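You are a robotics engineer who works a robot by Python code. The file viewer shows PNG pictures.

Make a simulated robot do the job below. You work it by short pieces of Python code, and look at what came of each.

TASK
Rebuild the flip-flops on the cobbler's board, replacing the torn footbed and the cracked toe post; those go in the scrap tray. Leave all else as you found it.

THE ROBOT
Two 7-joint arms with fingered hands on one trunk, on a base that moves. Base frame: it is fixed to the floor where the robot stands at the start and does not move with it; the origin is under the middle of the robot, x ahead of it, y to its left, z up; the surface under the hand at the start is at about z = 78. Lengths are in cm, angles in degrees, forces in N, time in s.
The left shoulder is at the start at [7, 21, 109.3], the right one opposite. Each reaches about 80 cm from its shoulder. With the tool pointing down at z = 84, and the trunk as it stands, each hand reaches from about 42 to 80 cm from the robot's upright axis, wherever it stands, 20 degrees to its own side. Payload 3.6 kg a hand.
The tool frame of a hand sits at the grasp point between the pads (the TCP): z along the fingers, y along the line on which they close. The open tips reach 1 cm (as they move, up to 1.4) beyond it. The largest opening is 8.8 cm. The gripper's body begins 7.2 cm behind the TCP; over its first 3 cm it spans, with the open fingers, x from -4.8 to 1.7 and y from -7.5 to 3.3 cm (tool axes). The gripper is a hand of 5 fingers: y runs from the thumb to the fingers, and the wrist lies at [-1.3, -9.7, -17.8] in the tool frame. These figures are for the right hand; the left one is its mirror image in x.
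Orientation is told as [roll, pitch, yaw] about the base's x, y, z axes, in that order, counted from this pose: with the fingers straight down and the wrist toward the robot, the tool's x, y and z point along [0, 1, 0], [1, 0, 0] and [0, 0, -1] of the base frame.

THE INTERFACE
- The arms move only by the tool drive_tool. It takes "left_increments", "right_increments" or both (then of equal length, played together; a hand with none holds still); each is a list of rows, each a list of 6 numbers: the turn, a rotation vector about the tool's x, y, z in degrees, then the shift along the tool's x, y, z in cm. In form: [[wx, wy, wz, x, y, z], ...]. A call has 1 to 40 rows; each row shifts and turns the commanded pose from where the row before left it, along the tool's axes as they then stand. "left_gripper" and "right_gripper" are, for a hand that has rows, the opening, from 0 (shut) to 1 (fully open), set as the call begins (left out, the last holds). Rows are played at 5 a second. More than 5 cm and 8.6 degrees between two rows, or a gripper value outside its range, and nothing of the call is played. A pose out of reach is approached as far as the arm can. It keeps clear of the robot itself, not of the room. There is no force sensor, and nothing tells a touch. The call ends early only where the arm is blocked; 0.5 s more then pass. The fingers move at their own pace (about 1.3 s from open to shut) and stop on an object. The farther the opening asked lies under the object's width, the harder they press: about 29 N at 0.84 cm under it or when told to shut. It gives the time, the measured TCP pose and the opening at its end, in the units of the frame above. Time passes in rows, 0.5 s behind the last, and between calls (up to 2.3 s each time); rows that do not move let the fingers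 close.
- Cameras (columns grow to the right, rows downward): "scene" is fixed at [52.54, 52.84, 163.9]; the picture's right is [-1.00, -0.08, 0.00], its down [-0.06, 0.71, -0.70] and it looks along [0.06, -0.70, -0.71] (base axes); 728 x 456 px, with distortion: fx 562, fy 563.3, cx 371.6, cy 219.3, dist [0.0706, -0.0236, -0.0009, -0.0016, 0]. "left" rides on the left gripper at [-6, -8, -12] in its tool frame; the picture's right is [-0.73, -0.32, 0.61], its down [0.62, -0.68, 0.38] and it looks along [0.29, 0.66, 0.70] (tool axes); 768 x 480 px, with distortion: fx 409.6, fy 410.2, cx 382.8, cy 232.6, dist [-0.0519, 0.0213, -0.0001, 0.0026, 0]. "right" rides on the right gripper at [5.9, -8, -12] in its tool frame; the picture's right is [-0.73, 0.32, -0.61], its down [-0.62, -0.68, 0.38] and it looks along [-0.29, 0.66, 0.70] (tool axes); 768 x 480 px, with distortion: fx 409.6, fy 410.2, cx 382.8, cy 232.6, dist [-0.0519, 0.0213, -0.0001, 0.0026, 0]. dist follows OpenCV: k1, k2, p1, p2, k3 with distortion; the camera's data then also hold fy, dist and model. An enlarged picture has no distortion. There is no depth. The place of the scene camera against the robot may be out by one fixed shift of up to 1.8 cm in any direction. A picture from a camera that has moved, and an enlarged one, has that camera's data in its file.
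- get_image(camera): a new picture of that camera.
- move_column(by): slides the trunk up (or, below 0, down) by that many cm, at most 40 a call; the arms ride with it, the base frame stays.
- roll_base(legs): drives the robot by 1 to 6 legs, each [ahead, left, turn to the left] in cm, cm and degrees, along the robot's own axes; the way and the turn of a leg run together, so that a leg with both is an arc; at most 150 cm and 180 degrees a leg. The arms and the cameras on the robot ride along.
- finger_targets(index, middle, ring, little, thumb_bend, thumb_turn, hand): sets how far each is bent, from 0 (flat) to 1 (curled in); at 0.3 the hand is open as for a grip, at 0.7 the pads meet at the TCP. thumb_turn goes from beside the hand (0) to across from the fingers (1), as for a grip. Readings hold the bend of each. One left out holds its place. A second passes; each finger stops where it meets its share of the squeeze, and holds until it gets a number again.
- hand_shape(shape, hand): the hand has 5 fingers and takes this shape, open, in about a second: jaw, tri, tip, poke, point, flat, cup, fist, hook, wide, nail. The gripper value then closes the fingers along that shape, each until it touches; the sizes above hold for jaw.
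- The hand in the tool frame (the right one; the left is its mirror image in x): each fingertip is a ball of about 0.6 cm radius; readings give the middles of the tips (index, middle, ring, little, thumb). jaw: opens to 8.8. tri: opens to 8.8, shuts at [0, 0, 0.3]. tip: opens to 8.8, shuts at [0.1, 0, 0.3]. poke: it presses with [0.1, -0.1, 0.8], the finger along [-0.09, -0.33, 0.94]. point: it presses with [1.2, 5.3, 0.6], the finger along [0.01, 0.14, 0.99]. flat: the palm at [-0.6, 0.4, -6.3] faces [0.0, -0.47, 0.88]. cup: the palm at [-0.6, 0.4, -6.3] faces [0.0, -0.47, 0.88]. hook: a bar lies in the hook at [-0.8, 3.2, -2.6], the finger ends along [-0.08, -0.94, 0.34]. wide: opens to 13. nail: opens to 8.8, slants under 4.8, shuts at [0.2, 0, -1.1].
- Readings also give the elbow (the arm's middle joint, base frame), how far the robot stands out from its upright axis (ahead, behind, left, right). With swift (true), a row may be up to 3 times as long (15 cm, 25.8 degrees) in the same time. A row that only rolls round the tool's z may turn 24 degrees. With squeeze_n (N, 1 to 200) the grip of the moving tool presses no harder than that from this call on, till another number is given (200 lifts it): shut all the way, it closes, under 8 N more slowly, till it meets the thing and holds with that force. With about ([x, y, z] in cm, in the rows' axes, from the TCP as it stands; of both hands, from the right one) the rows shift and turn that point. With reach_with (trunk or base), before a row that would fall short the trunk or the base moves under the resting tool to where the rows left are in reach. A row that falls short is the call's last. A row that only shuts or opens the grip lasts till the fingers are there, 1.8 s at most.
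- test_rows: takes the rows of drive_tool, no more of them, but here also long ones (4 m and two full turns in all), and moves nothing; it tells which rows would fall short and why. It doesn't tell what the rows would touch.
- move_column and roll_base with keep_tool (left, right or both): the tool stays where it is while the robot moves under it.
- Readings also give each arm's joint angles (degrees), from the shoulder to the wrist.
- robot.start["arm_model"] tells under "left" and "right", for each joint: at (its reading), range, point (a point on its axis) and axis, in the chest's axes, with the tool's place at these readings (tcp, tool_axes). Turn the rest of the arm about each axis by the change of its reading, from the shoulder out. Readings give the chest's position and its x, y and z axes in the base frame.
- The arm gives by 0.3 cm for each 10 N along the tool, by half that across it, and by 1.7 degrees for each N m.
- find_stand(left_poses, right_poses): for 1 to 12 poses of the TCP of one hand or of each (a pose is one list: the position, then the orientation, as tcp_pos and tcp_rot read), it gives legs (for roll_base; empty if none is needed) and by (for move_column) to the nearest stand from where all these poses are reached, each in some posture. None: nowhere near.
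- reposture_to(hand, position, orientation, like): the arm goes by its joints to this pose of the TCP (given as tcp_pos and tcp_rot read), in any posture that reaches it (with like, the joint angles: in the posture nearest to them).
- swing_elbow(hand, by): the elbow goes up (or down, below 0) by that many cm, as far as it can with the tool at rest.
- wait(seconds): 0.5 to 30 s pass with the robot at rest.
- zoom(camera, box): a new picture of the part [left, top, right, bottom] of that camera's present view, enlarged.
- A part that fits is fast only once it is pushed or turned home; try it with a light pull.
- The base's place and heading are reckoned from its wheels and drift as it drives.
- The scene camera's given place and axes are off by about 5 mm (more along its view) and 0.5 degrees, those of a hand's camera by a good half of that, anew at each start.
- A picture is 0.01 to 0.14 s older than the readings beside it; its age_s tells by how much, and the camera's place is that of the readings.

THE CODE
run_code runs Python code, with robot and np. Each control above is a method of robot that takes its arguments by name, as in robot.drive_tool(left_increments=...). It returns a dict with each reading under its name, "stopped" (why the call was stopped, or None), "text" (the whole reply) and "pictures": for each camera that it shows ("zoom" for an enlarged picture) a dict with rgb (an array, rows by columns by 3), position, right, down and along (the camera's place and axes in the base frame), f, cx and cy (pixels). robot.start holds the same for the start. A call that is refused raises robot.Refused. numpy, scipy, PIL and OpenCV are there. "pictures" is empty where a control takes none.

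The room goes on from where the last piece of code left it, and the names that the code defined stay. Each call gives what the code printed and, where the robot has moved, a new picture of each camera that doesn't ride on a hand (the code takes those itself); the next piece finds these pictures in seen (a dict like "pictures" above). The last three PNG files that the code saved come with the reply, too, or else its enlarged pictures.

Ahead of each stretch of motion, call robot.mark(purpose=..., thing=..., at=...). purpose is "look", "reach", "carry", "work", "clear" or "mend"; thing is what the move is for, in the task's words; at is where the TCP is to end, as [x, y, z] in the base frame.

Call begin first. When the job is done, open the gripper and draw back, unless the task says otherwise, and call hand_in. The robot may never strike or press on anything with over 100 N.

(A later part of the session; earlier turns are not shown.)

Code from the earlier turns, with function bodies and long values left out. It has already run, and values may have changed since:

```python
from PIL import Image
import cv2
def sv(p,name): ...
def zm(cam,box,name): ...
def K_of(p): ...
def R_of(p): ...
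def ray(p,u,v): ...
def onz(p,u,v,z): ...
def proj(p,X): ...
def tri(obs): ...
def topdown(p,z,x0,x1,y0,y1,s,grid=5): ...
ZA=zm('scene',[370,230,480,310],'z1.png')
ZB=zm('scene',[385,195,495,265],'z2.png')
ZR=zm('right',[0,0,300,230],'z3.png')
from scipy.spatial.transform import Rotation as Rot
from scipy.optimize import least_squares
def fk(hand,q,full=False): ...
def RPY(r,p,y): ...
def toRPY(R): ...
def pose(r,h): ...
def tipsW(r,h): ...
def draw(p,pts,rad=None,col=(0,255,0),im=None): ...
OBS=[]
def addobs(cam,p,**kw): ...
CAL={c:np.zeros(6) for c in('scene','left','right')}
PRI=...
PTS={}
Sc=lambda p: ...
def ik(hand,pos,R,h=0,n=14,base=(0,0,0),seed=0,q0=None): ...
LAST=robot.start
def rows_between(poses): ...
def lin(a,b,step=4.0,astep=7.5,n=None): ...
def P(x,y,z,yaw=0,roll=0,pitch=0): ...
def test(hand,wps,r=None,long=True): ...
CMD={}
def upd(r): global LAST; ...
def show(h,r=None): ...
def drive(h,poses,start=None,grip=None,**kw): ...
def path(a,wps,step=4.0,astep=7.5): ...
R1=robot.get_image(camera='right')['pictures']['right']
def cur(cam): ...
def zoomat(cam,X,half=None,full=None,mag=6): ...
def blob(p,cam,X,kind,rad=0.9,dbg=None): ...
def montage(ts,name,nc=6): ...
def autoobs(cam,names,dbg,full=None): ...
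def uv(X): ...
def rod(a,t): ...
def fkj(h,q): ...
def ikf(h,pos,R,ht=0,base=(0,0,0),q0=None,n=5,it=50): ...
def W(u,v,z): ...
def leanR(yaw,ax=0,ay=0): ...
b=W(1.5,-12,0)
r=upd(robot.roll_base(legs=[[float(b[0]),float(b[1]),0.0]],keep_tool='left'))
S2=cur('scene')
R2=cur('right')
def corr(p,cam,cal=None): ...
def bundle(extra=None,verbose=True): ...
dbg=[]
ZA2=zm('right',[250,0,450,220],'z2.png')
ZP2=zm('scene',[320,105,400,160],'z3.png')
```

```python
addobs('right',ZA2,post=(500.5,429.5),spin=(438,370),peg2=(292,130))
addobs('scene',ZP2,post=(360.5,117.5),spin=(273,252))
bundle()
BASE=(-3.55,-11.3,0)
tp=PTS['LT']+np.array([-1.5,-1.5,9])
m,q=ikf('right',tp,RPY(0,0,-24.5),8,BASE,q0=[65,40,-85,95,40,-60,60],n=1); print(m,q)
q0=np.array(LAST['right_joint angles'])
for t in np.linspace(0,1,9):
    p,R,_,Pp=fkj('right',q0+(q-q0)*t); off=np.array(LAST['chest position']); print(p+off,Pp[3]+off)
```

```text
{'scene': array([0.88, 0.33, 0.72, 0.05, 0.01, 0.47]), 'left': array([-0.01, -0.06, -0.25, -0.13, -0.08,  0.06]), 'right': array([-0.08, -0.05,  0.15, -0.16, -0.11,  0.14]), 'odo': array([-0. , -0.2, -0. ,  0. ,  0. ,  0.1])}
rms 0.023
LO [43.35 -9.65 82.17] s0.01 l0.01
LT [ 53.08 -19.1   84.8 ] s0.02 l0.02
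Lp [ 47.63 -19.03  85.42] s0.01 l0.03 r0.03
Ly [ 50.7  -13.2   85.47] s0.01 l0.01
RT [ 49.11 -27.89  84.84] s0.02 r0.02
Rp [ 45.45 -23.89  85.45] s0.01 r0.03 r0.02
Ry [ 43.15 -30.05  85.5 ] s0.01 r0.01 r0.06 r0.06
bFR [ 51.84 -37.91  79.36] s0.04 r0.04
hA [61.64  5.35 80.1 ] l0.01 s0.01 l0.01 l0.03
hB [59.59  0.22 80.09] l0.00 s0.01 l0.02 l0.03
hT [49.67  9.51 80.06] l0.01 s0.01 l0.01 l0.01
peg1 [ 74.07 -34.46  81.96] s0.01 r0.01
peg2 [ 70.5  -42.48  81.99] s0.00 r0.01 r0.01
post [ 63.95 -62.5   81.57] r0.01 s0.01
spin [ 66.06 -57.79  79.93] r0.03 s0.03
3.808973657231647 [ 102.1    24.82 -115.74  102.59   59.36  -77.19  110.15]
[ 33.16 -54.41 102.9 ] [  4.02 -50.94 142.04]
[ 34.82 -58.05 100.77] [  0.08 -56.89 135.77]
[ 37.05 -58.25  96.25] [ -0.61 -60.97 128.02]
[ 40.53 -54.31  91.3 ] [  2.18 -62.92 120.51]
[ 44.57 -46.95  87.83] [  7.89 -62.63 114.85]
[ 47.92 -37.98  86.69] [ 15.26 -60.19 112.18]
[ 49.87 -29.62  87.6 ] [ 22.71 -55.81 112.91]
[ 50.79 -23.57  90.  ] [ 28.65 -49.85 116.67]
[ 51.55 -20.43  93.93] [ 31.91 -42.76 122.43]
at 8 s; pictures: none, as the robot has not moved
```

```python
off=np.array(LAST['chest position'])
for yaw,z in ((50,95),(50,98)):
  tp=np.array([51.5,-21,z])
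  for seed in ([65,45,-85,100,80,-45,-15],[70,70,-85,100,90,-35,-15]):
    m,q=ikf('right',tp,RPY(0,0,yaw),8,BASE,q0=seed,n=1,it=30); print(m,q)
    print(np.array([fkj('right',q0+(q-q0)*t)[0]+off for t in np.linspace(0,1,9)]).T, fkj('right',q)[3][3]+off)
print(test('right',[P(42,-40,100,25),P(51.5,-21,95,50)],long=False))
```

```text
31.377543429024016 [ 83.79  43.75 -90.08  99.19  80.6  -49.62   7.33]
[[ 33.16  35.3   37.48  40.36  43.94  47.57  50.38  51.73  51.47]
 [-54.41 -57.61 -58.85 -57.3  -52.77 -45.78 -37.33 -28.66 -20.83]
 [102.9  101.98  99.3   95.73  92.55  90.78  90.86  92.51  95.13]] [ 27.4  -51.38 114.99]
33.464978125765136 [ 86.58  43.68 -93.82  99.19  82.02 -47.54   7.76]
[[ 33.16  35.16  37.27  40.18  43.82  47.49  50.31  51.64  51.47]
 [-54.41 -57.66 -58.84 -57.13 -52.42 -45.28 -36.82 -28.31 -20.83]
 [102.9  101.96  99.18  95.54  92.36  90.67  90.84  92.54  95.13]] [ 27.5  -51.36 115.97]
28.56499933051235 [ 87.07  44.02 -89.13  99.78  83.5  -52.44   7.28]
[[ 33.16  35.45  37.75  40.76  44.45  48.14  50.9   52.04  51.47]
 [-54.41 -57.64 -58.9  -57.35 -52.78 -45.71 -37.22 -28.56 -20.83]
 [102.9  102.26  99.87  96.61  93.79  92.46  93.02  95.14  98.13]] [ 27.42 -51.49 116.42]
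30.62175287878796 [ 89.81  43.98 -92.79  99.78  84.98 -50.38   7.54]
[[ 33.16  35.32  37.55  40.58  44.34  48.07  50.82  51.96  51.47]
 [-54.41 -57.68 -58.89 -57.19 -52.44 -45.24 -36.74 -28.23 -20.83]
 [102.9  102.24  99.75  96.42  93.6   92.36  93.01  95.16  98.13]] [ 27.45 -51.48 117.39]
right hand would fall short: row 8, 10 (row 8: joint 2, 7 at its end (1 is at the shoulder); short by 1.4 cm and 1.0 degrees; another posture of the arm reaches the last pose; with reach_with the robot looks for a place from which the rows are in reach)
at 8 s; pictures: scene
```

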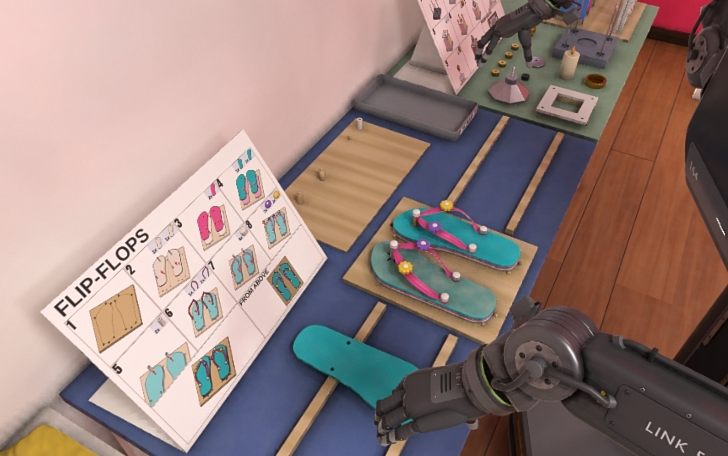

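```python
robot.mark(purpose='reach',thing='toe cap of the left flip-flop',at=[53.1,-19.1,84.8])
upd(robot.hand_shape(shape='tri',hand='right')); print(LAST['right_fingertips'])
r=upd(robot.reposture_to(hand='right',position=[51.0,-23.0,95.5],orientation=[0,0,50],like=[84,44,-90,99,81,-50,7])); show('right'); CMD.clear()
R3=cur('right'); Image.fromarray(draw(corr(R3,'right'),np.array([PTS[n] for n in PTS]))).save('r.png')
```

```text
[[0.7, 4.81, 0.21], [-0.74, 5.01, 0.28], [-2.11, -0.69, -4.09], [-3.03, -0.8, -4.73], [0.04, -5.02, 0.18]]
right t 12.5 [51.02, -22.92, 95.63] [-0.1, 0.2, 50.1] w 8.61 q [82.5, 47.5, -86.8, 101.6, 81.4, -52.0, 5.1] chest [-3.41, -11.37, 117.26]
at 13 s; pictures: scene, r.png
```

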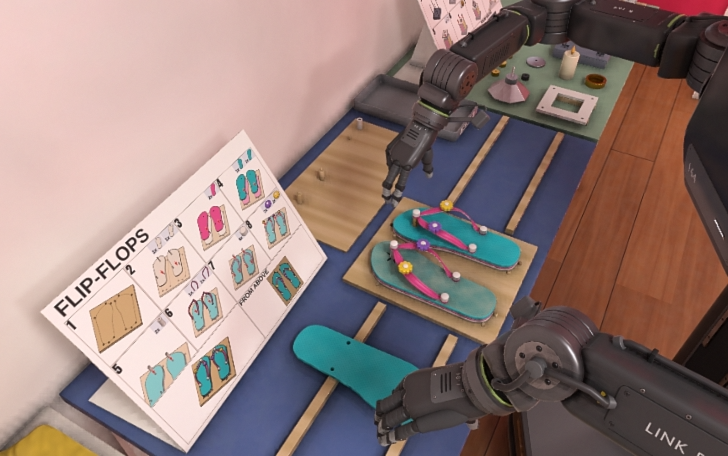

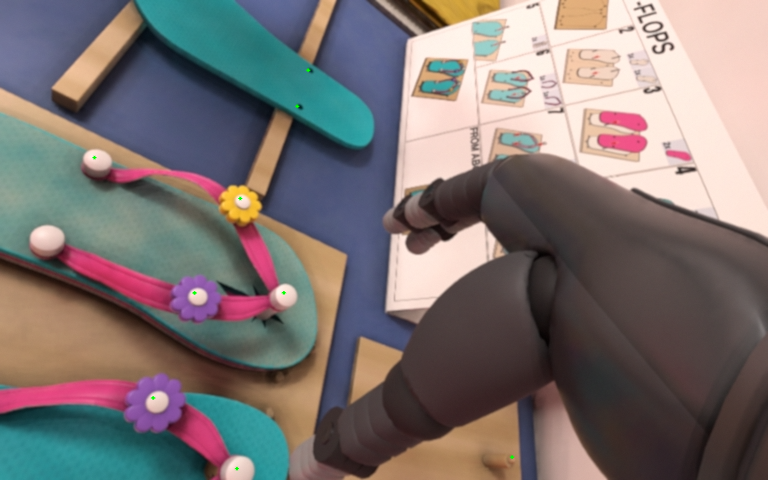

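```python
dbg=[]
autoobs('right',['Ly','Lp','Rp','hA','hB'],dbg); montage(dbg,'z4.png')
PTS['LI']=onz(Sc(ZA),541,251,PTS['LO'][2]);PTS['RI']=onz(Sc(ZB),574.5,331,PTS['LO'][2]);PTS['RO']=onz(Sc(ZB),645,216,PTS['LO'][2])
Z1=zoomat('right',PTS['LT'],mag=4); sv(Z1,'z1.png')
Z2=zoomat('right',(PTS['LI']+PTS['LO'])/2+[1,0,0],mag=3); sv(Z2,'z2.png')
Z3=zoomat('scene',tipsW(LAST,'right')[[0,4]].mean(0),mag=6); Image.fromarray(draw(Sc(Z3),tipsW(LAST,'right')[[0,1,4]],0.6)).save('z3.png')
bundle()
```

```text
{'scene': array([0.65, 0.28, 0.87, 0.15, 0.03, 0.49]), 'left': array([-0.1 , -0.12, -0.11, -0.16,  0.05,  0.12]), 'right': array([-0.15, -0.26,  0.46, -0.2 , -0.04,  0.15]), 'odo': array([ 0.01, -0.2 , -0.  ,  0.  ,  0.  ,  0.09])}
rms 0.022
LO [43.61 -9.56 82.1 ] s0.02 l0.02
LT [ 53.35 -19.01  84.7 ] s0.01 l0.01
Lp [ 47.9  -18.94  85.32] s0.00 l0.03 r0.04 r0.00
Ly [ 50.96 -13.12  85.34] s0.01 l0.03 r0.02
RT [ 49.38 -27.79  84.72] s0.02 r0.02
Rp [ 45.73 -23.79  85.34] s0.01 r0.03 r0.03 r0.00
Ry [ 43.43 -29.94  85.39] s0.01 r0.02 r0.05 r0.05
bFR [ 52.11 -37.78  79.24] s0.04 r0.04
hA [61.89  5.47 80.14] l0.01 s0.01 l0.01 l0.03 r0.02
hB [59.84  0.34 80.11] l0.00 s0.00 l0.02 l0.03 r0.02
hT [49.92  9.61 80.06] l0.01 s0.01 l0.01 l0.01
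peg1 [ 74.31 -34.32  81.83] s0.00 r0.00
peg2 [ 70.75 -42.33  81.85] s0.01 r0.02 r0.01
post [ 64.21 -62.31  81.42] r0.01 s0.01
spin [ 66.32 -57.61  79.78] r0.03 s0.03
at 13 s; pictures: z1.png, z2.png, z3.png
```

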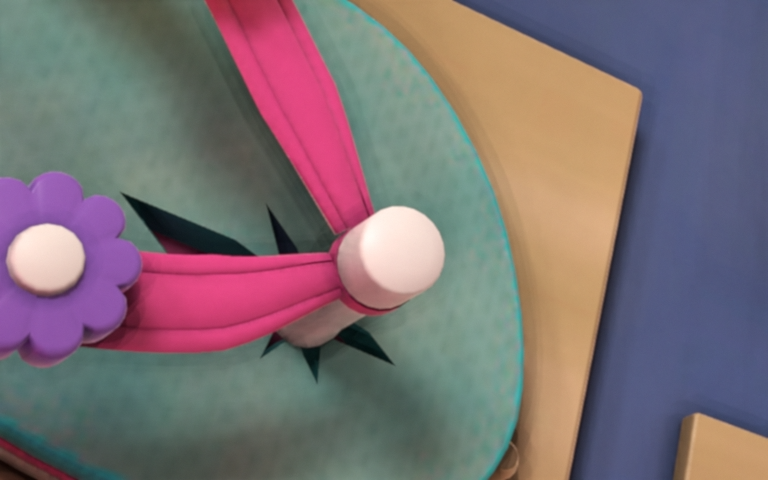

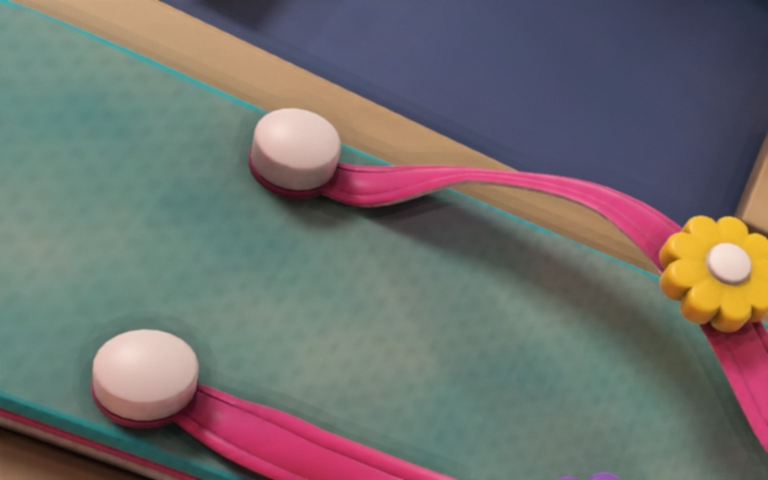

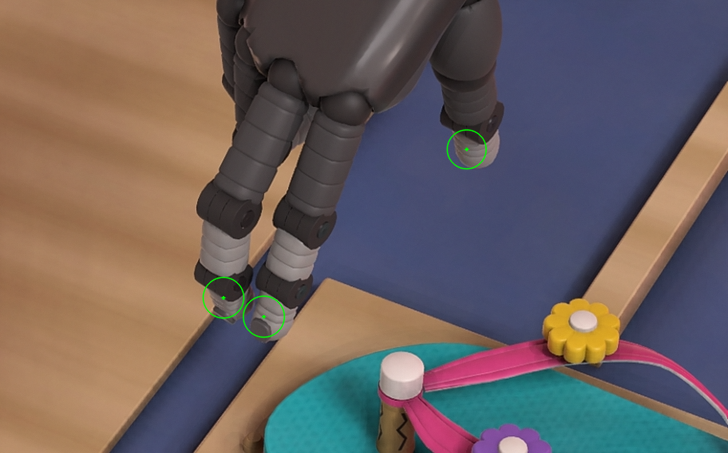

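```python
def capblob(p,cam,X,rad=1.15,dbg=None,rmin=105):
    q=corr(p,cam); uv_=proj(q,X)[0]; d=(X-q['position'])@q['along']; rp=rad*q['f']/d*1.1
    im=cv2.GaussianBlur(p['rgb'],(0,0),1.0).astype(float); H,Wd=im.shape[:2]
    yy,xx=np.mgrid[:H,:Wd]; roi=(xx-uv_[0])**2+(yy-uv_[1])**2<rp**2
    R_,G_,B_=im[...,0],im[...,1],im[...,2]
    m=roi&(R_>G_+4)&(G_>0.6*R_)&(B_>0.86*G_)&(R_>rmin)
    m=cv2.morphologyEx(m.astype(np.uint8),cv2.MORPH_OPEN,cv2.getStructuringElement(cv2.MORPH_ELLIPSE,(7,7)))
    n,lab,stt,cen=cv2.connectedComponentsWithStats(m)
    if n<2: return None
    k=1+np.argmax(stt[1:,4]); m=(lab==k).astype(np.uint8)
    c=max(cv2.findContours(m,cv2.RETR_EXTERNAL,cv2.CHAIN_APPROX_NONE)[0],key=len); hull=cv2.convexHull(c); M=cv2.moments(hull)
    u,v=M['m10']/M['m00'],M['m01']/M['m00']
    if dbg is not None:
        o=np.ascontiguousarray(p['rgb'].copy()); cv2.polylines(o,[hull],True,(0,255,0),1)
        s=int(rp*1.2); t=cv2.getRectSubPix(o,(2*s,2*s),(u,v)); dbg.append(cv2.resize(t,(150,150)))
    return (u,v,hull)
HUL=[]
def capobs(cam,names,dbg,pic=None):
    for n in names:
        X=PTS.get('c'+n,PTS[n]-[0,0,0.5]); z=pic or zoomat(cam,X); b=capblob(z,cam,X,dbg=dbg)
        if b: OBS.append(('c'+n,cam,z,b[0],b[1])); HUL.append((n,cam,z,b[2]))
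dbg=[]
capobs('scene',['LT','LO','LI','RT','RI','RO'],dbg)
capobs('right',['LT','LO','LI'],dbg)
capobs('right',['RT'],dbg,ZR); 
montage(dbg,'z1.png')
TIPS=[(Z3,tipsW(LAST,'right')[4],(477,150)),(Z3,tipsW(LAST,'right')[0],(271,319)),(Z3,tipsW(LAST,'right')[1],(228,299))]
Z4=zoomat('scene',tipsW(LAST,'left')[[0,4]].mean(0),mag=5); Image.fromarray(draw(Sc(Z4),tipsW(LAST,'left'),0.6)).save('z2.png')
```

```text
at 13 s; pictures: z1.png, z2.png
```

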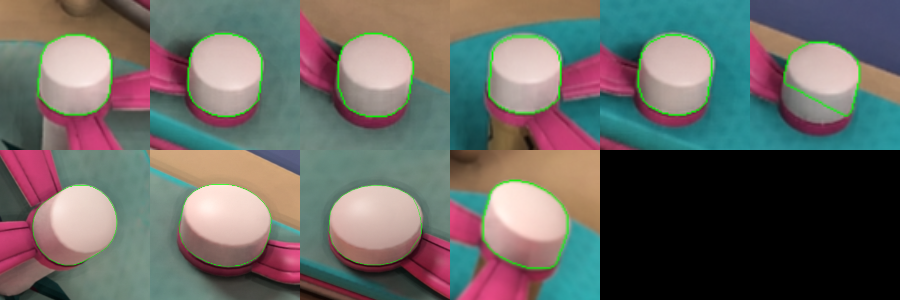

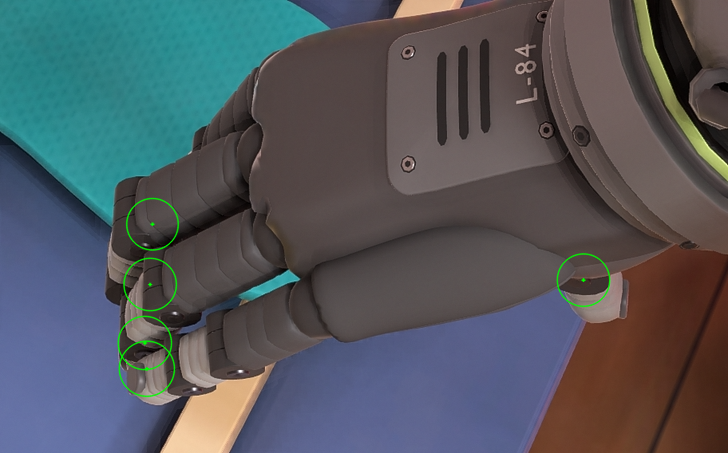

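```python
def capblob(p,cam,X,rad=1.15,dbg=None,rmin=100,thr=4):
    q=corr(p,cam); uv_=proj(q,X)[0]; d=(X-q['position'])@q['along']; rp=rad*q['f']/d*1.1
    im=cv2.GaussianBlur(p['rgb'],(0,0),1.0).astype(float); H,Wd=im.shape[:2]
    yy,xx=np.mgrid[:H,:Wd]; roi=(xx-uv_[0])**2+(yy-uv_[1])**2<rp**2
    R_,G_,B_=im[...,0],im[...,1],im[...,2]
    m=roi&(R_>G_+thr)&(G_>0.6*R_)&(B_>0.86*G_)&(R_>rmin)&(B_<R_+25)
    m=cv2.morphologyEx(m.astype(np.uint8),cv2.MORPH_OPEN,cv2.getStructuringElement(cv2.MORPH_ELLIPSE,(7,7)))
    n,lab,stt,cen=cv2.connectedComponentsWithStats(m)
    if n<2: return None
    k=1+np.argmax(stt[1:,4]); m=(lab==k).astype(np.uint8)
    c=max(cv2.findContours(m,cv2.RETR_EXTERNAL,cv2.CHAIN_APPROX_NONE)[0],key=len); hull=cv2.convexHull(c); M=cv2.moments(hull)
    u,v=M['m10']/M['m00'],M['m01']/M['m00']
    if dbg is not None:
        o=np.ascontiguousarray(p['rgb'].copy()); cv2.polylines(o,[hull],True,(0,255,0),1)
        s=int(rp*1.2); t=cv2.getRectSubPix(o,(2*s,2*s),(u,v)); dbg.append(cv2.resize(t,(150,150)))
    return (u,v,hull)
def capobs(cam,names,dbg,pic=None):
    for n in names:
        X=PTS.get('c'+n,PTS[n]-[0,0,0.5]); z=pic or zoomat(cam,X); b=capblob(z,cam,X,dbg=dbg,thr=4 if n[0]=='L' else -25,rmin=100 if n[0]=='L' else 85)
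        if b: OBS.append(('c'+n,cam,z,b[0],b[1])); HUL.append((n,cam,z,b[2]))
OBS[:]=[o for o in OBS if not(o[0] in('cRT','cRI','cRO') and o[1]=='scene')]
dbg=[];capobs('scene',['RT','RI','RO'],dbg);montage(dbg,'z1.png')
from scipy.sparse import lil_matrix
PN={}
def bundle(verbose=True,extra=None):
    names=sorted(set(o[0] for o in OBS)); names=[n for n in names if len(set((o[1],tuple(o[2]['position'])) for o in OBS if o[0]==n))>1]
    ob=[o for o in OBS if o[0] in names]
    X0=[tri([(corr(o[2],o[1]),o[3],o[4]) for o in ob if o[0]==n])[0] for n in names]
    cams=list(CAL); nc=6*len(cams); keys=[None]; pre=[]
    for n,cam,p,u,v in ob:
        o,r=ray(p,u,v); R=R_of(p); rc=np.linalg.solve(R.T,r); Uu,_,Vt=np.linalg.svd(R)
        k=None if cam=='scene' else (cam,tuple(p['position']))
        if k not in keys: keys.append(k)
        pre.append((names.index(n),cams.index(cam),o,Uu@Vt,rc/np.linalg.norm(rc),bool(p.get('pre')),keys.index(k)))
    ni,ci,O,Rm,rc,fl,ki=[np.array([a[j] for a in pre]) for j in range(7)]
    npt=3*len(names); sg=np.array([.05,.05,.05,.08,.08,.08])
    def res(x,raw=False):
        C=x[:nc].reshape(-1,6);Pn=x[nc:nc+npt].reshape(-1,3);N=np.vstack([np.zeros(6),x[nc+npt:].reshape(-1,6)])
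        D=C[ci]+N[ki]
        pos=O+np.einsum('nji,nj->ni',Rm,D[:,:3]); R2=Rot.from_rotvec(np.radians(D[:,3:])).as_matrix()@Rm
        d=np.einsum('nji,nj->ni',R2,rc); o=C[cams.index('odo')];Ro=Rot.from_rotvec(np.radians(o[3:])).as_matrix()
        pos[fl]=pos[fl]@Ro.T+o[:3]; d[fl]=d[fl]@Ro.T
        e=Pn[ni]-pos; e=e-d*(e*d).sum(1)[:,None]
        if raw: return e
        r=[e.ravel()/0.025]+[C[i]/PRI[c] for i,c in enumerate(cams)]+[(N[1:]/sg).ravel()]
        if extra: r.append(np.array(extra({c:C[i] for i,c in enumerate(cams)},dict(zip(names,Pn)))))
        return np.concatenate(r)
    s=least_squares(res,np.r_[np.concatenate([CAL[c] for c in cams]),np.ravel(X0),np.zeros(6*len(keys)-6)],loss='soft_l1',f_scale=2.5)
    CAL.update({c:s.x[6*i:6*i+6].copy() for i,c in enumerate(cams)}); Pn=s.x[nc:nc+npt].reshape(-1,3); PTS.update({n:Pn[i].copy() for i,n in enumerate(names)})
    N=s.x[nc+npt:].reshape(-1,6); PN.update(dict(zip(keys[1:],N)))
    e=res(s.x,True); sd=np.sqrt(np.diag(np.linalg.inv(s.jac.T@s.jac)))
    print(CAL); print('rms',np.sqrt((e**2).sum(1).mean()).round(3),'pose noise',N.std(0),'sd cal',sd[:18])
    if verbose:
        for i,n in enumerate(names): print(n,Pn[i],sd[nc+3*i:nc+3*i+3],' '.join('%s%.2f'%(o[1][0],np.linalg.norm(e[j])) for j,o in enumerate(ob) if o[0]==n))
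def level(C,Pp):
    r=[]
    for a,b in [('cLT','cRT'),('cLO','cLI'),('Ly','Ry'),('Lp','Rp'),('Ly','Lp'),('hA','hT'),('hA','hB')]:
        if a in Pp and b in Pp: r.append((Pp[a][2]-Pp[b][2])/0.03)
    return r
bundle(extra=level)
```

```text
{'scene': array([ 0.43,  0.11,  1.03,  0.22, -0.07,  0.48]), 'left': array([ 0.01, -0.21, -0.06, -0.12,  0.03,  0.08]), 'right': array([-0.02, -0.18,  0.48, -0.04,  0.08,  0.07]), 'odo': array([ 0.07, -0.14, -0.  ,  0.  ,  0.  ,  0.01])}
rms 0.013 pose noise [0.01 0.02 0.01 0.02 0.03 0.02] sd cal [0.36 0.32 0.28 0.15 0.19 0.14 0.15 0.14 0.19 0.14 0.17 0.14 0.14 0.13 0.17 0.15 0.14 0.13]
LO [43.67 -9.64 82.06] [0.13 0.11 0.22] s0.02 l0.02
LT [ 53.4  -19.12  84.62] [0.14 0.12 0.22] s0.01 l0.01
Lp [ 47.96 -19.04  85.27] [0.13 0.11 0.21] s0.02 l0.01 r0.00 r0.00
Ly [ 51.01 -13.22  85.28] [0.13 0.11 0.21] s0.01 l0.02 r0.01
RT [ 49.42 -27.9   84.63] [0.14 0.12 0.22] s0.03 r0.03
Rp [ 45.78 -23.89  85.27] [0.13 0.11 0.22] s0.02 r0.01 r0.00 r0.01
Ry [ 43.46 -30.04  85.29] [0.13 0.11 0.22] s0.00 r0.01 r0.01 r0.01
bFR [ 52.12 -37.92  79.08] [0.15 0.14 0.24] s0.03 r0.03
cLI [ 41.5  -14.67  81.59] [0.12 0.11 0.22] s0.00 r0.00
cLO [43.67 -9.57 81.59] [0.12 0.11 0.22] s0.00 r0.00
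cLT [ 53.4  -19.09  84.21] [0.14 0.12 0.22] s0.01 r0.01
cRT [ 49.41 -27.88  84.22] [0.14 0.12 0.22] r0.01 s0.01
hA [61.96  5.35 80.05] [0.16 0.14 0.23] l0.01 s0.00 l0.01 l0.01 r0.01
hB [59.9   0.23 80.04] [0.15 0.13 0.23] l0.01 s0.01 l0.00 l0.00 r0.00
hT [49.99  9.5  80.04] [0.14 0.13 0.23] l0.01 s0.00 l0.01 l0.01
peg1 [ 74.35 -34.53  81.64] [0.19 0.17 0.25] s0.01 r0.01
peg2 [ 70.77 -42.54  81.65] [0.19 0.17 0.25] s0.01 r0.01 r0.00
post [ 64.22 -62.57  81.18] [0.2  0.21 0.27] r0.02 s0.02
spin [ 66.33 -57.85  79.55] [0.2  0.2  0.26] r0.03 s0.03
at 13 s; pictures: z1.png
```

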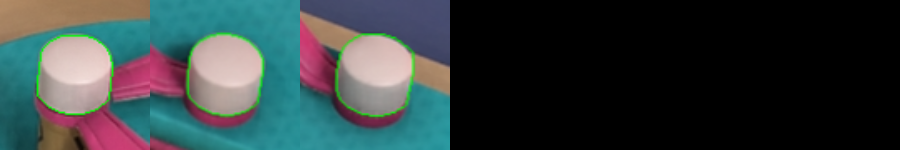

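```python
def toolpt(X,h='right',r=None):
    p,R=pose(r or LAST,h); return (np.array(X)-p)@R
c=PTS['cLT']
a=pose(LAST,'right')
r=drive('right',path(a,[P(c[0],c[1],87.6,52)],step=2.2),start=a,grip=0.33,squeeze_n=15)
print(LAST['right_fingertips'])
def look(h='right',X=None,tips=(0,1,4),mag=3.2,names=('z1.png','z2.png')):
    T=tipsW(LAST,h)[list(tips)]; X=T.mean(0) if X is None else np.array(X)
    a=zoomat(h,X,mag=mag); b=zoomat('scene',X,mag=6)
    Image.fromarray(draw(corr(a,h),T,0.6)).save(names[0]); Image.fromarray(draw(Sc(b),T,0.6)).save(names[1]); return a,b
Za,Zb=look(X=c+[0,0,1.8])
```

```text
right t 14.1 [53.34, -19.3, 87.72] [0.0, -0.3, 51.8] w 2.71 q [74.5, 37.7, -88.7, 89.9, 76.6, -44.5, 1.7] chest [-3.41, -11.35, 117.26]
   err [-0.06 -0.21  0.12] [ 0.24 -0.19 -0.2 ]
[[0.64, 1.8, 0.28], [-0.66, 1.95, 0.35], [-2.08, -0.66, -4.72], [-3.03, -0.75, -5.28], [-0.07, -1.83, 0.2]]
at 14 s; pictures: scene, z1.png, z2.png
```

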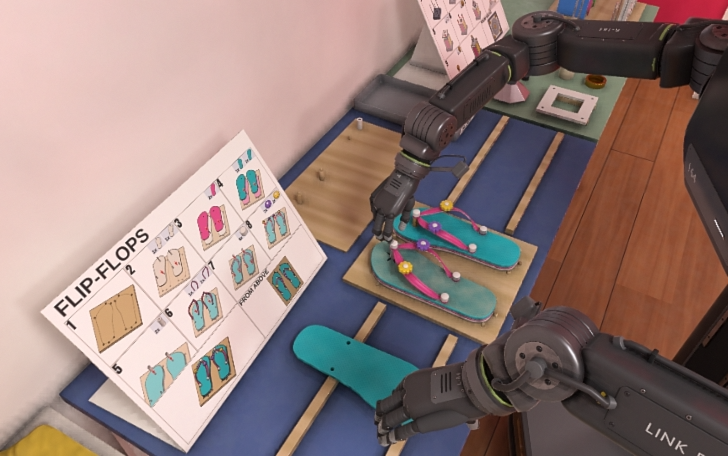

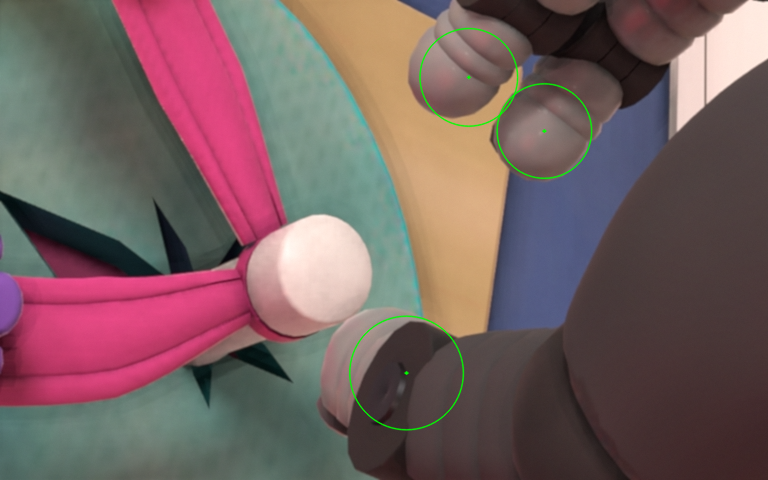

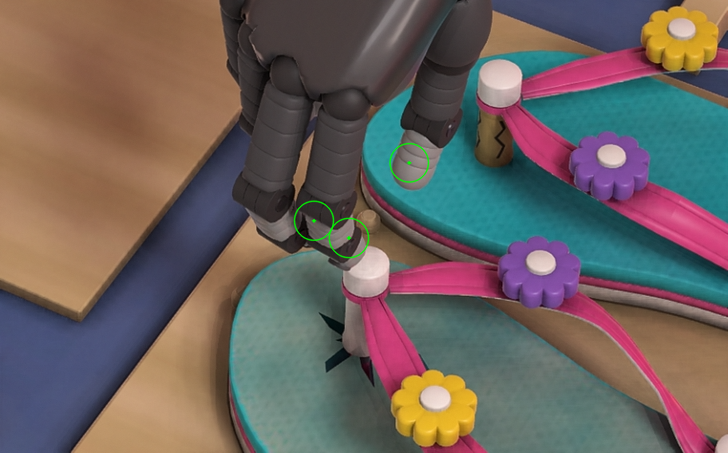

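```python
dbg=[]
capobs('right',['LT','LO','LI'],dbg); autoobs('right',['Lp','Ly'],dbg); montage(dbg,'z1.png')
bundle(verbose=False,extra=level)
for n in ('cLT','cLO','cLI','cRT','bFR'): print(n,PTS[n])
for i,a_,b_ in [(0,(458,70),(348,250)),(4,(375,372),(411,170))]:
    X,e=tri([(corr(Za,'right'),*a_),(Sc(Zb),*b_)]); print(toolpt(X),LAST['right_fingertips'][i],e)
# cap size from outlines
def capmodel(c,r,h,ch=0.1,axis=None):
    t=np.linspace(0,2*np.pi,48,endpoint=False); ring=np.c_[np.cos(t),np.sin(t),0*t]
    Q=np.vstack([ring*r+[0,0,-h/2],ring*r+[0,0,h/2-ch],ring*(r-ch)+[0,0,h/2]])
    if axis is not None: Q=Q@axis.T
    return Q+c
TH=np.linspace(0,2*np.pi,24,endpoint=False); DIRS=np.c_[np.cos(TH),np.sin(TH)]
def supp(pts): return (np.reshape(pts,(-1,2))@DIRS.T).max(0)
def rs_(x):
    out=[]
    for n,cam,z,h in HUL:
        if n[0]!='L': continue
        q=corr(z,cam); c=PTS['c'+n]; s=(c-q['position'])@q['along']/q['f']
        d=(supp(proj(q,capmodel(c,x[0],x[1],x[2])))-supp(h)-0.5)*s; d=d-DIRS@np.linalg.lstsq(DIRS,d,rcond=None)[0]; out+=list(d)
    return out
s=least_squares(rs_,[.75,1,.1]); print(s.x,np.std(s.fun))
```

```text
{'scene': array([0.53, 0.02, 1.15, 0.24, 0.  , 0.45]), 'left': array([ 0.06, -0.27, -0.03, -0.16,  0.02,  0.11]), 'right': array([ 0.03, -0.17,  0.55, -0.1 ,  0.08,  0.05]), 'odo': array([ 0.06, -0.14, -0.  ,  0.  ,  0.  ,  0.01])}
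rms 0.02 pose noise [0.01 0.03 0.02 0.03 0.02 0.03] sd cal [0.35 0.31 0.28 0.15 0.19 0.13 0.15 0.14 0.18 0.14 0.17 0.14 0.14 0.12 0.17 0.15 0.14 0.12]
cLT [ 53.46 -19.18  84.24]
cLO [43.73 -9.65 81.61]
cLI [ 41.56 -14.74  81.61]
cRT [ 49.47 -27.93  84.25]
bFR [ 52.18 -37.95  79.12]
[0.71 1.99 0.5 ] [0.64, 1.8, 0.28] [0.04, 0.04]
[ 0.04 -1.83  0.44] [-0.07, -1.83, 0.2] [0.06, 0.06]
[0.74 0.83 0.  ] 0.05575437080363071
at 14 s; pictures: z1.png
```

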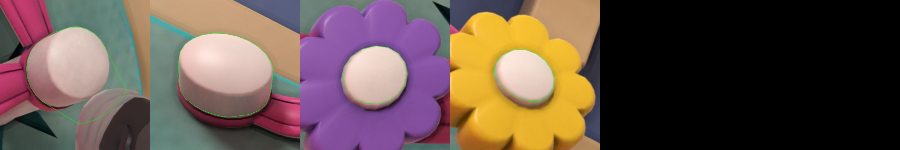

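```python
i=max(j for j,o in enumerate(OBS) if o[0]=='cLT'); z=OBS[i][2]; OBS.pop(i)
HUL[:]=[h for h in HUL if h[2] is not z]
dbg=[]; b=capblob(z,'right',PTS['cLT'],dbg=dbg,rmin=150,rad=0.95); montage(dbg,'z1.png'); OBS.append(('cLT','right',z,b[0],b[1]))
bundle(verbose=True,extra=level)
for i,a_,b_ in [(0,(458,70),(348,250)),(4,(375,372),(411,170))]:
    X,e=tri([(corr(Za,'right'),*a_),(Sc(Zb),*b_)]); print(toolpt(X),LAST['right_fingertips'][i],e)
s=least_squares(rs_,[.75,1,.1]); print(s.x,np.std(s.fun))
print(toolpt(PTS['cLT']))
```

```text
{'scene': array([ 0.43,  0.11,  1.06,  0.21, -0.04,  0.48]), 'left': array([ 0.04, -0.25, -0.01, -0.13,  0.01,  0.1 ]), 'right': array([ 0.03, -0.19,  0.52, -0.  ,  0.07,  0.08]), 'odo': array([ 0.07, -0.14, -0.  ,  0.  ,  0.  ,  0.02])}
rms 0.013 pose noise [0.02 0.02 0.01 0.02 0.03 0.03] sd cal [0.35 0.3  0.27 0.14 0.18 0.13 0.15 0.14 0.18 0.14 0.17 0.14 0.14 0.13 0.17 0.15 0.14 0.12]
LO [43.72 -9.7  82.01] [0.12 0.1  0.22] s0.02 l0.02
LT [ 53.45 -19.17  84.58] [0.13 0.12 0.22] s0.01 l0.01
Lp [ 48.01 -19.09  85.24] [0.12 0.1  0.21] s0.02 l0.01 r0.00 r0.00 r0.00
Ly [ 51.06 -13.27  85.24] [0.12 0.11 0.21] s0.01 l0.02 r0.01 r0.02
RT [ 49.47 -27.96  84.59] [0.13 0.11 0.22] s0.03 r0.03
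Rp [ 45.83 -23.94  85.24] [0.12 0.1  0.21] s0.02 r0.01 r0.00 r0.01
Ry [ 43.51 -30.1   85.25] [0.12 0.11 0.21] s0.00 r0.01 r0.01 r0.01
bFR [ 52.19 -37.99  79.04] [0.14 0.13 0.23] s0.03 r0.03
cLI [ 41.55 -14.73  81.54] [0.11 0.1  0.21] s0.00 r0.00
cLO [43.72 -9.63 81.54] [0.11 0.1  0.21] s0.00 r0.01 r0.01
cLT [ 53.46 -19.14  84.18] [0.13 0.11 0.21] s0.01 r0.01 r0.01
cRT [ 49.47 -27.94  84.18] [0.13 0.11 0.21] r0.01 s0.01
hA [62.02  5.29 79.99] [0.15 0.13 0.22] l0.01 s0.00 l0.01 l0.01 r0.01
hB [59.96  0.17 79.98] [0.14 0.13 0.22] l0.00 s0.00 l0.00 l0.00 r0.00
hT [50.04  9.45 79.97] [0.13 0.12 0.22] l0.01 s0.00 l0.01 l0.01
peg1 [ 74.42 -34.6   81.6 ] [0.18 0.16 0.24] s0.01 r0.01
peg2 [ 70.84 -42.61  81.61] [0.18 0.16 0.24] s0.01 r0.01 r0.00
post [ 64.29 -62.66  81.13] [0.19 0.2  0.26] r0.02 s0.02
spin [ 66.41 -57.94  79.5 ] [0.19 0.19 0.26] r0.03 s0.03
[0.69 2.01 0.55] [0.64, 1.8, 0.28] [0.06, 0.06]
[ 0.01 -1.83  0.5 ] [-0.07, -1.83, 0.2] [0.04, 0.04]
[0.73 1.62 0.78] 0.012865060282652278
[0.01 0.18 3.54]
at 14 s; pictures: z1.png
```

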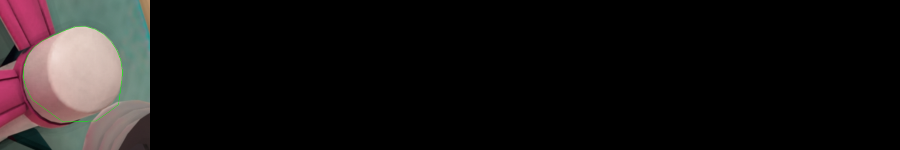

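```python
def go(h,wps,step=4.0,astep=7.5,grip=None,hold=0,**kw):
    a=pose(LAST,h); ps=[a]
    for w in wps:
        s_=step
        if len(w)==3: s_=w[2]
        ps+=lin(ps[-1],w[:2],s_,astep)
    ps+= [ps[-1]]*hold
    return drive(h,ps[1:],start=a,grip=grip,**kw)
def at(X,yaw,off=(0,0,0)):
    R=RPY(0,0,yaw); return (np.array(X,float)-R@np.array(off,float),R)
GOFF=np.array([0.02,0.1,0.52])
r=go('right',[at(PTS['cLT']+[0,0,1.3],42,GOFF),at(PTS['cLT'],42,GOFF)+(0.7,)],step=1.2)
print(toolpt(PTS['cLT']),LAST['right_fingertips'])
Za,Zb=look(X=PTS['cLT'])
```

```text
right t 15.5 [53.4, -18.94, 84.47] [0.1, -0.1, 42.2] w 3.08 q [71.2, 36.3, -90.7, 89.9, 63.0, -42.5, 19.2] chest [-3.37, -11.42, 117.57]
   err [ 0.    0.28 -0.23] [ 0.14 -0.01  0.2 ]
[-0.19 -0.09  0.29] [[0.73, 2.04, 0.35], [-0.66, 2.09, 0.34], [-2.02, -0.55, -4.66], [-3.15, -0.73, -5.18], [0.03, -2.1, 0.12]]
at 15 s; pictures: scene, z1.png, z2.png
```

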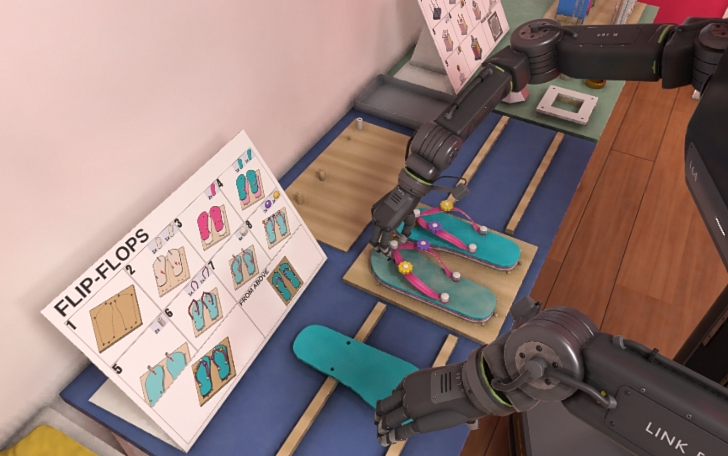

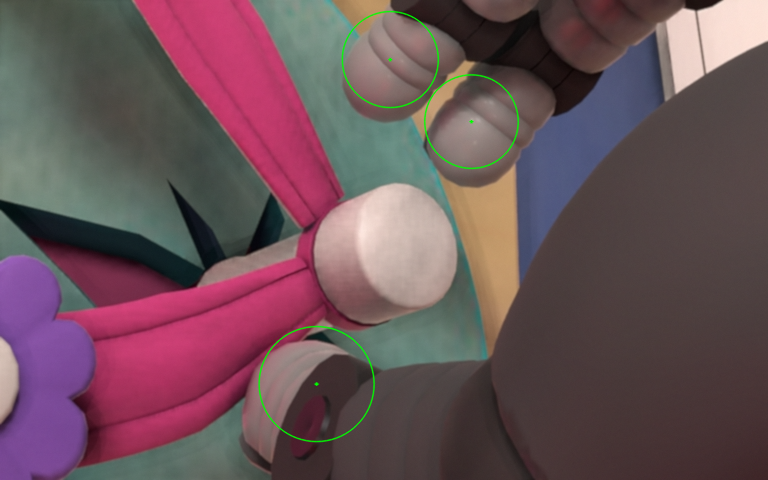

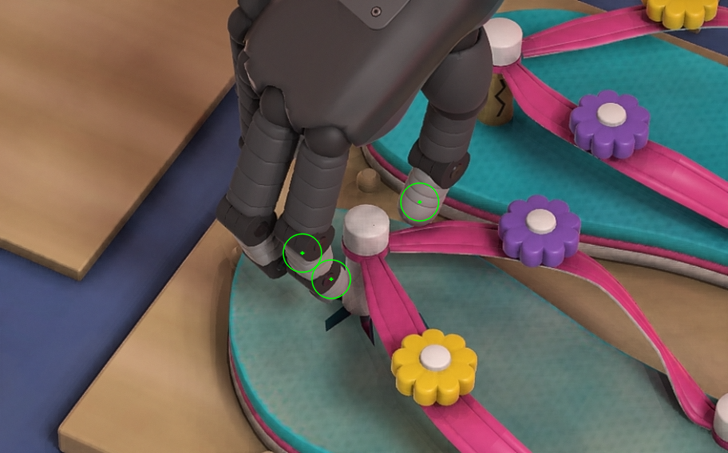

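```python
r=robot.get_image(camera='right'); print(r.keys()); print(r['text'])
p=r['pictures']['right']; print(p['position'],Za['position'],p['age_s'])
pp,R=pose(LAST,'right'); print((p['position']-pp)@R, R_of(p)@R)
```

```text
dict_keys(['stopped', 'text', 'taken', 'pictures'])
taken
[ 43.46 -19.94  96.39] [ 43.46 -19.94  96.39] 0.049
[  5.96  -8.01 -11.92] [[-0.73  0.32 -0.61]
 [-0.62 -0.68  0.38]
 [-0.29  0.66  0.7 ]]
at 15 s; pictures: none, as the robot has not moved
```

```python
def nudge(h,d,w=(0,0,0),n=1,hold=1,grip=None,**kw):
    # d, w in the base frame
    a=CMD.get(h) or pose(LAST,h); b=(a[0]+np.array(d,float),Rot.from_rotvec(np.radians(w)).as_matrix()@a[1])
    return drive(h,lin(a,b,n=n)+[b]*hold,start=a,grip=grip,**kw)
def grip(h,val,n=1,**kw):
    a=CMD.get(h) or pose(LAST,h); r=drive(h,[a]*n,start=a,grip=val,**kw); print('   tips',r[h+'_fingertips']); return r
tgt=at(PTS['cLT'],42,GOFF)
nudge('right',tgt[0]-pose(LAST,'right')[0])
print(toolpt(PTS['cLT']))
robot.mark(purpose='work',thing='toe cap of the left flip-flop',at=[53.4,-19.2,86.5])
grip('right',0,squeeze_n=20)
Za,Zb=look(X=PTS['cLT'])
```

```text
right t 16.1 [53.33, -19.3, 84.67] [0.1, -0.1, 42.1] w 3.08 q [71.4, 36.8, -90.6, 90.4, 63.3, -42.6, 19.0] chest [-3.37, -11.43, 117.57]
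   err [-0.06  0.2  -0.25] [ 0.14 -0.01  0.1 ]
[0.03 0.2  0.49]
right t 18.2 [53.37, -19.29, 84.63] [0.1, -0.2, 42.2] w 0.57 q [71.4, 36.8, -90.6, 90.3, 63.4, -42.5, 18.9] chest [-3.35, -11.41, 117.57]
   err [-0.02  0.21 -0.29] [ 0.21 -0.08  0.2 ]
   tips [[0.69, 0.92, 0.4], [-0.83, 0.7, 0.27], [-2.16, -0.54, -5.03], [-3.02, -0.74, -5.58], [0.02, -1.01, 0.23]]
at 18 s; pictures: scene, z1.png, z2.png
```

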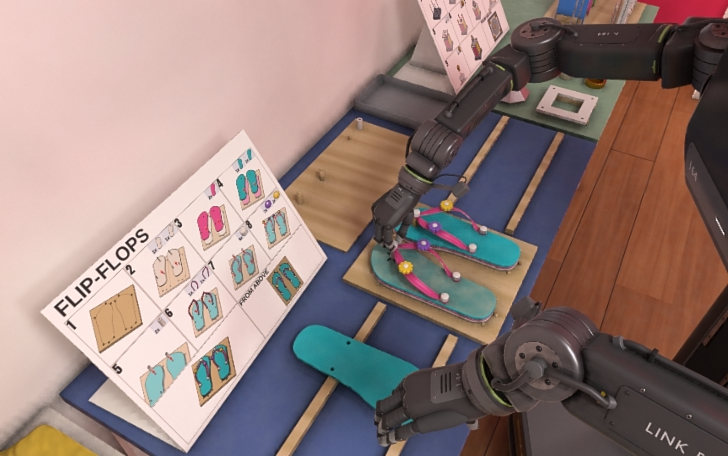

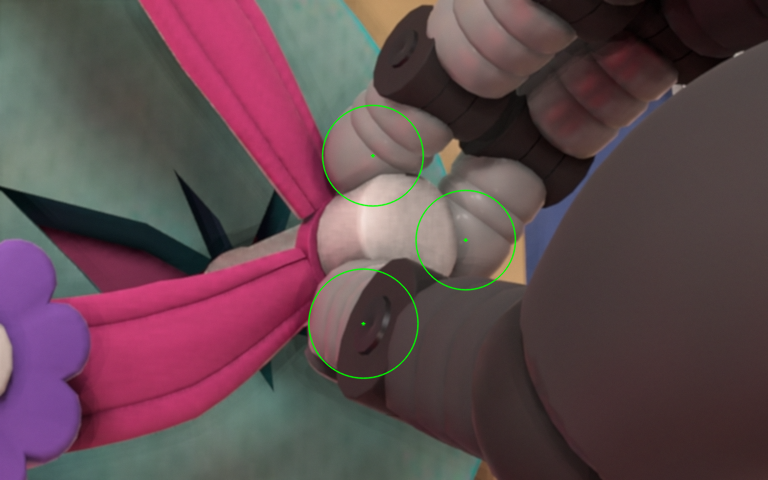

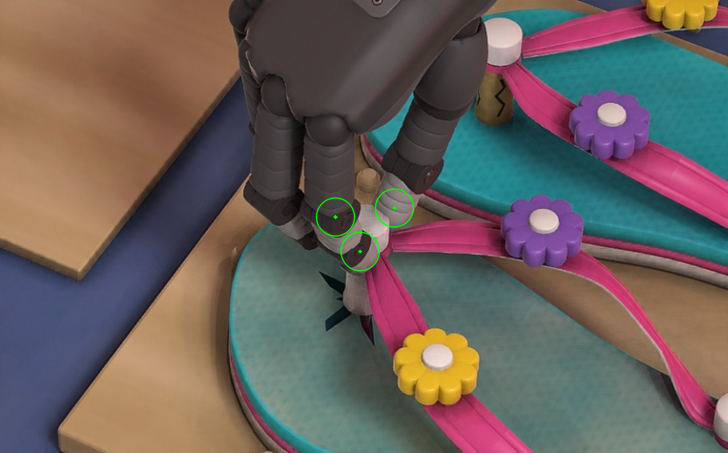

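```python
GR={}; GR['LT']=dict(r=LAST,pic=Za)
SB=zm('scene',[340,190,540,350],'z4.png')
nudge('right',[0,0,0.7],n=3,hold=1); print(LAST['right_fingertips'])
Za,Zb=look(X=PTS['cLT'])
SA=zm('scene',[340,190,540,350],'z4.png')
Image.fromarray(np.clip(np.abs(SA['rgb'].astype(int)-SB['rgb'])*3,0,255).astype(np.uint8)).save('z4.png')
```

```text
right t 19.5 [53.49, -19.37, 85.35] [0.1, -0.1, 42.1] w 0.64 q [72.0, 37.0, -90.3, 90.6, 64.1, -43.3, 18.6] chest [-3.37, -11.42, 117.57]
   err [ 0.1   0.13 -0.27] [ 0.14 -0.01  0.1 ]
[[0.82, 1.05, 0.38], [-0.78, 0.46, 0.12], [-2.06, -0.35, -5.42], [-3.1, -0.46, -5.92], [0.0, -0.8, 0.08]]
at 20 s; pictures: scene, z1.png, z2.png, z4.png
```

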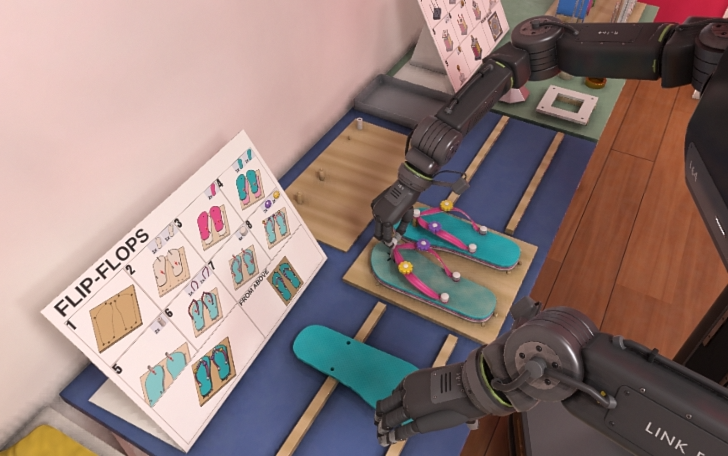

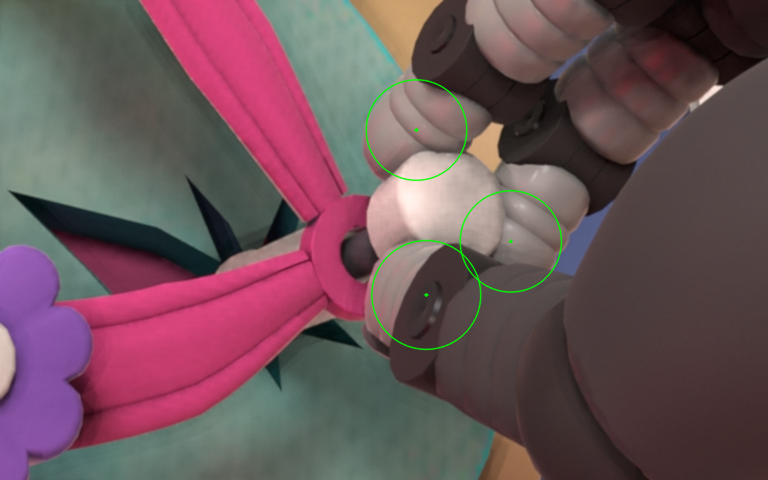

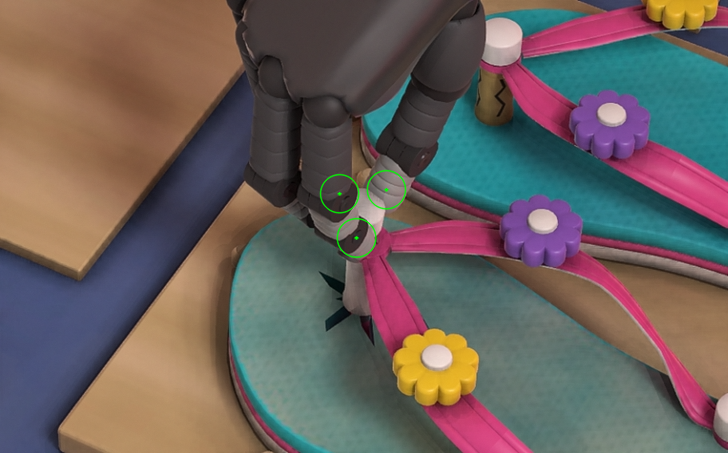

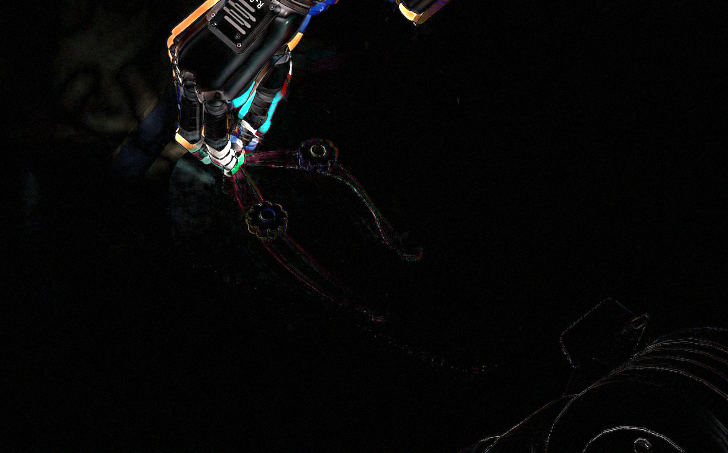

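```python
Zc=zoomat('right',tipsW(LAST,'right')[[0,1,4]].mean(0),mag=6); q=corr(Zc,'right')
o,d=ray(corr(Za,'right'),435,210)
for t in (15,15.5,16,16.5): print(t,toolpt(o+d*t),o+d*t)
def drawcap(q,im,c,axis=None,r=0.73,h=0.88,col=(0,255,0)):
    Q=capmodel(c,r,h,0.08,axis); uvs=proj(q,Q)
    for k in (0,1): cv2.polylines(im,[np.round(uvs[48*k:48*k+48]*16).astype(np.int32)],True,col,1,cv2.LINE_AA,4)
    return im
t=(PTS['cLT'][:2]-o[:2])@d[:2]/(d[:2]@d[:2]); c=o+d*t; print(c,toolpt(c))
Image.fromarray(drawcap(q,Zc['rgb'].copy(),c)).save('z1.png')
Zd=zoomat('scene',c,mag=12); Image.fromarray(drawcap(Sc(Zd),Zd['rgb'].copy(),c)).save('z2.png')
print(LAST['right_bend'])
```

```text
15 [0.32 0.12 0.06] [ 53.37 -19.05  85.29]
15.5 [0.13 0.37 0.45] [ 53.68 -19.02  84.9 ]
16 [-0.06  0.62  0.84] [ 53.99 -18.99  84.51]
16.5 [-0.25  0.87  1.23] [ 54.3  -18.96  84.12]
[ 53.45 -19.05  85.19] [0.27 0.19 0.16]
[0.66, 0.71, 1.0, 1.0, 0.66, 1.0]
at 20 s; pictures: z1.png, z2.png
```

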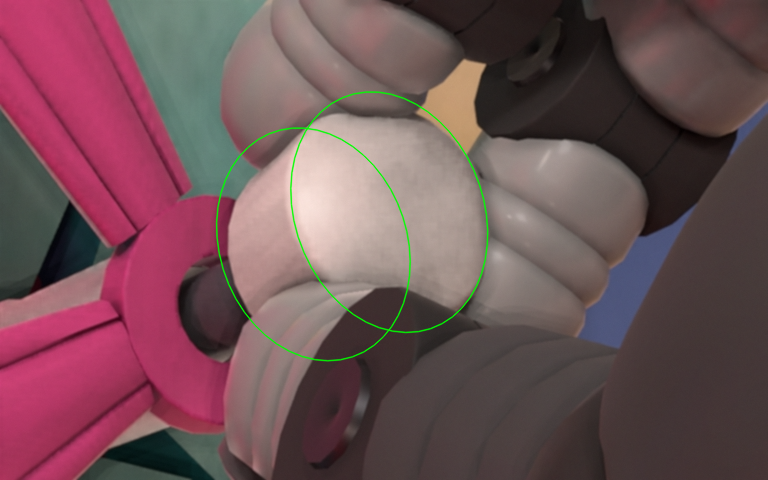

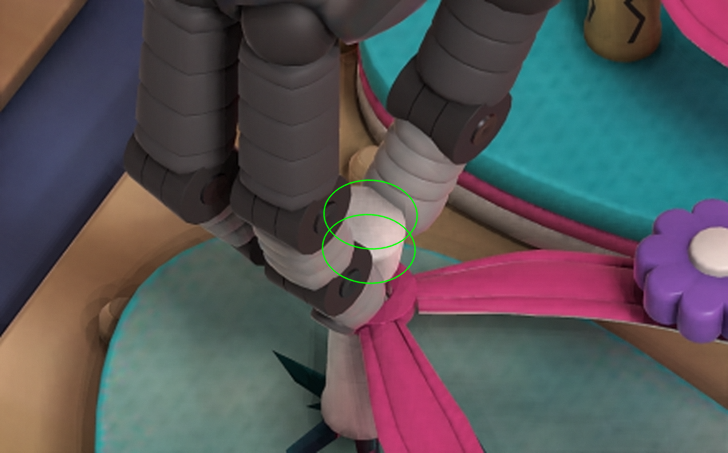

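```python
Zs=zm('scene',[320,215,400,265],'z1.png')
sv({'rgb':cv2.resize(R1['rgb'][20:100,140:260],None,fx=6,fy=6,interpolation=cv2.INTER_CUBIC)},'z2.png')
sv({'rgb':cv2.resize(R2['rgb'][250:330,250:370],None,fx=6,fy=6,interpolation=cv2.INTER_CUBIC)},'z3.png')
for k,p,y in [('A',W(69.5,2.5,79.6),42),('B',W(69.5,-2.5,79.6),60),('C',W(73,0,79.6),60),('D',W(69.5,-18,79.6),60),('strap',W(76,-6,82),65),('strap',W(76,-12,82),65),('strap',W(79,-7,82),25),('spin',PTS['spin']+[0,0,1],0),('post',PTS['post'],0),('RO',[35.5,-27,82],60),('ROup',[35.5,-27,88],60),('tray',W(70,-43,81),60)]:
    print(k,[int(round(ikf('right',p,RPY(0,0,y),ht,BASE,it=30)[0])) for ht in (0,3,5,8)])
```

```text
A [36, 38, 39, 39]
B [30, 31, 31, 30]
C [-1, -2, -2, -3]
D [25, 27, 28, 28]
strap [-3, -3, -3, -4]
strap [-2, -2, -3, -3]
strap [27, 18, 0, -1]
spin [-1, -2, -2, -3]
post [-1, -2, -3, -4]
RO [13, 15, 17, 21]
ROup [10, 11, 12, 15]
tray [-3, -3, -1, -2]
at 20 s; pictures: z1.png, z2.png, z3.png
```

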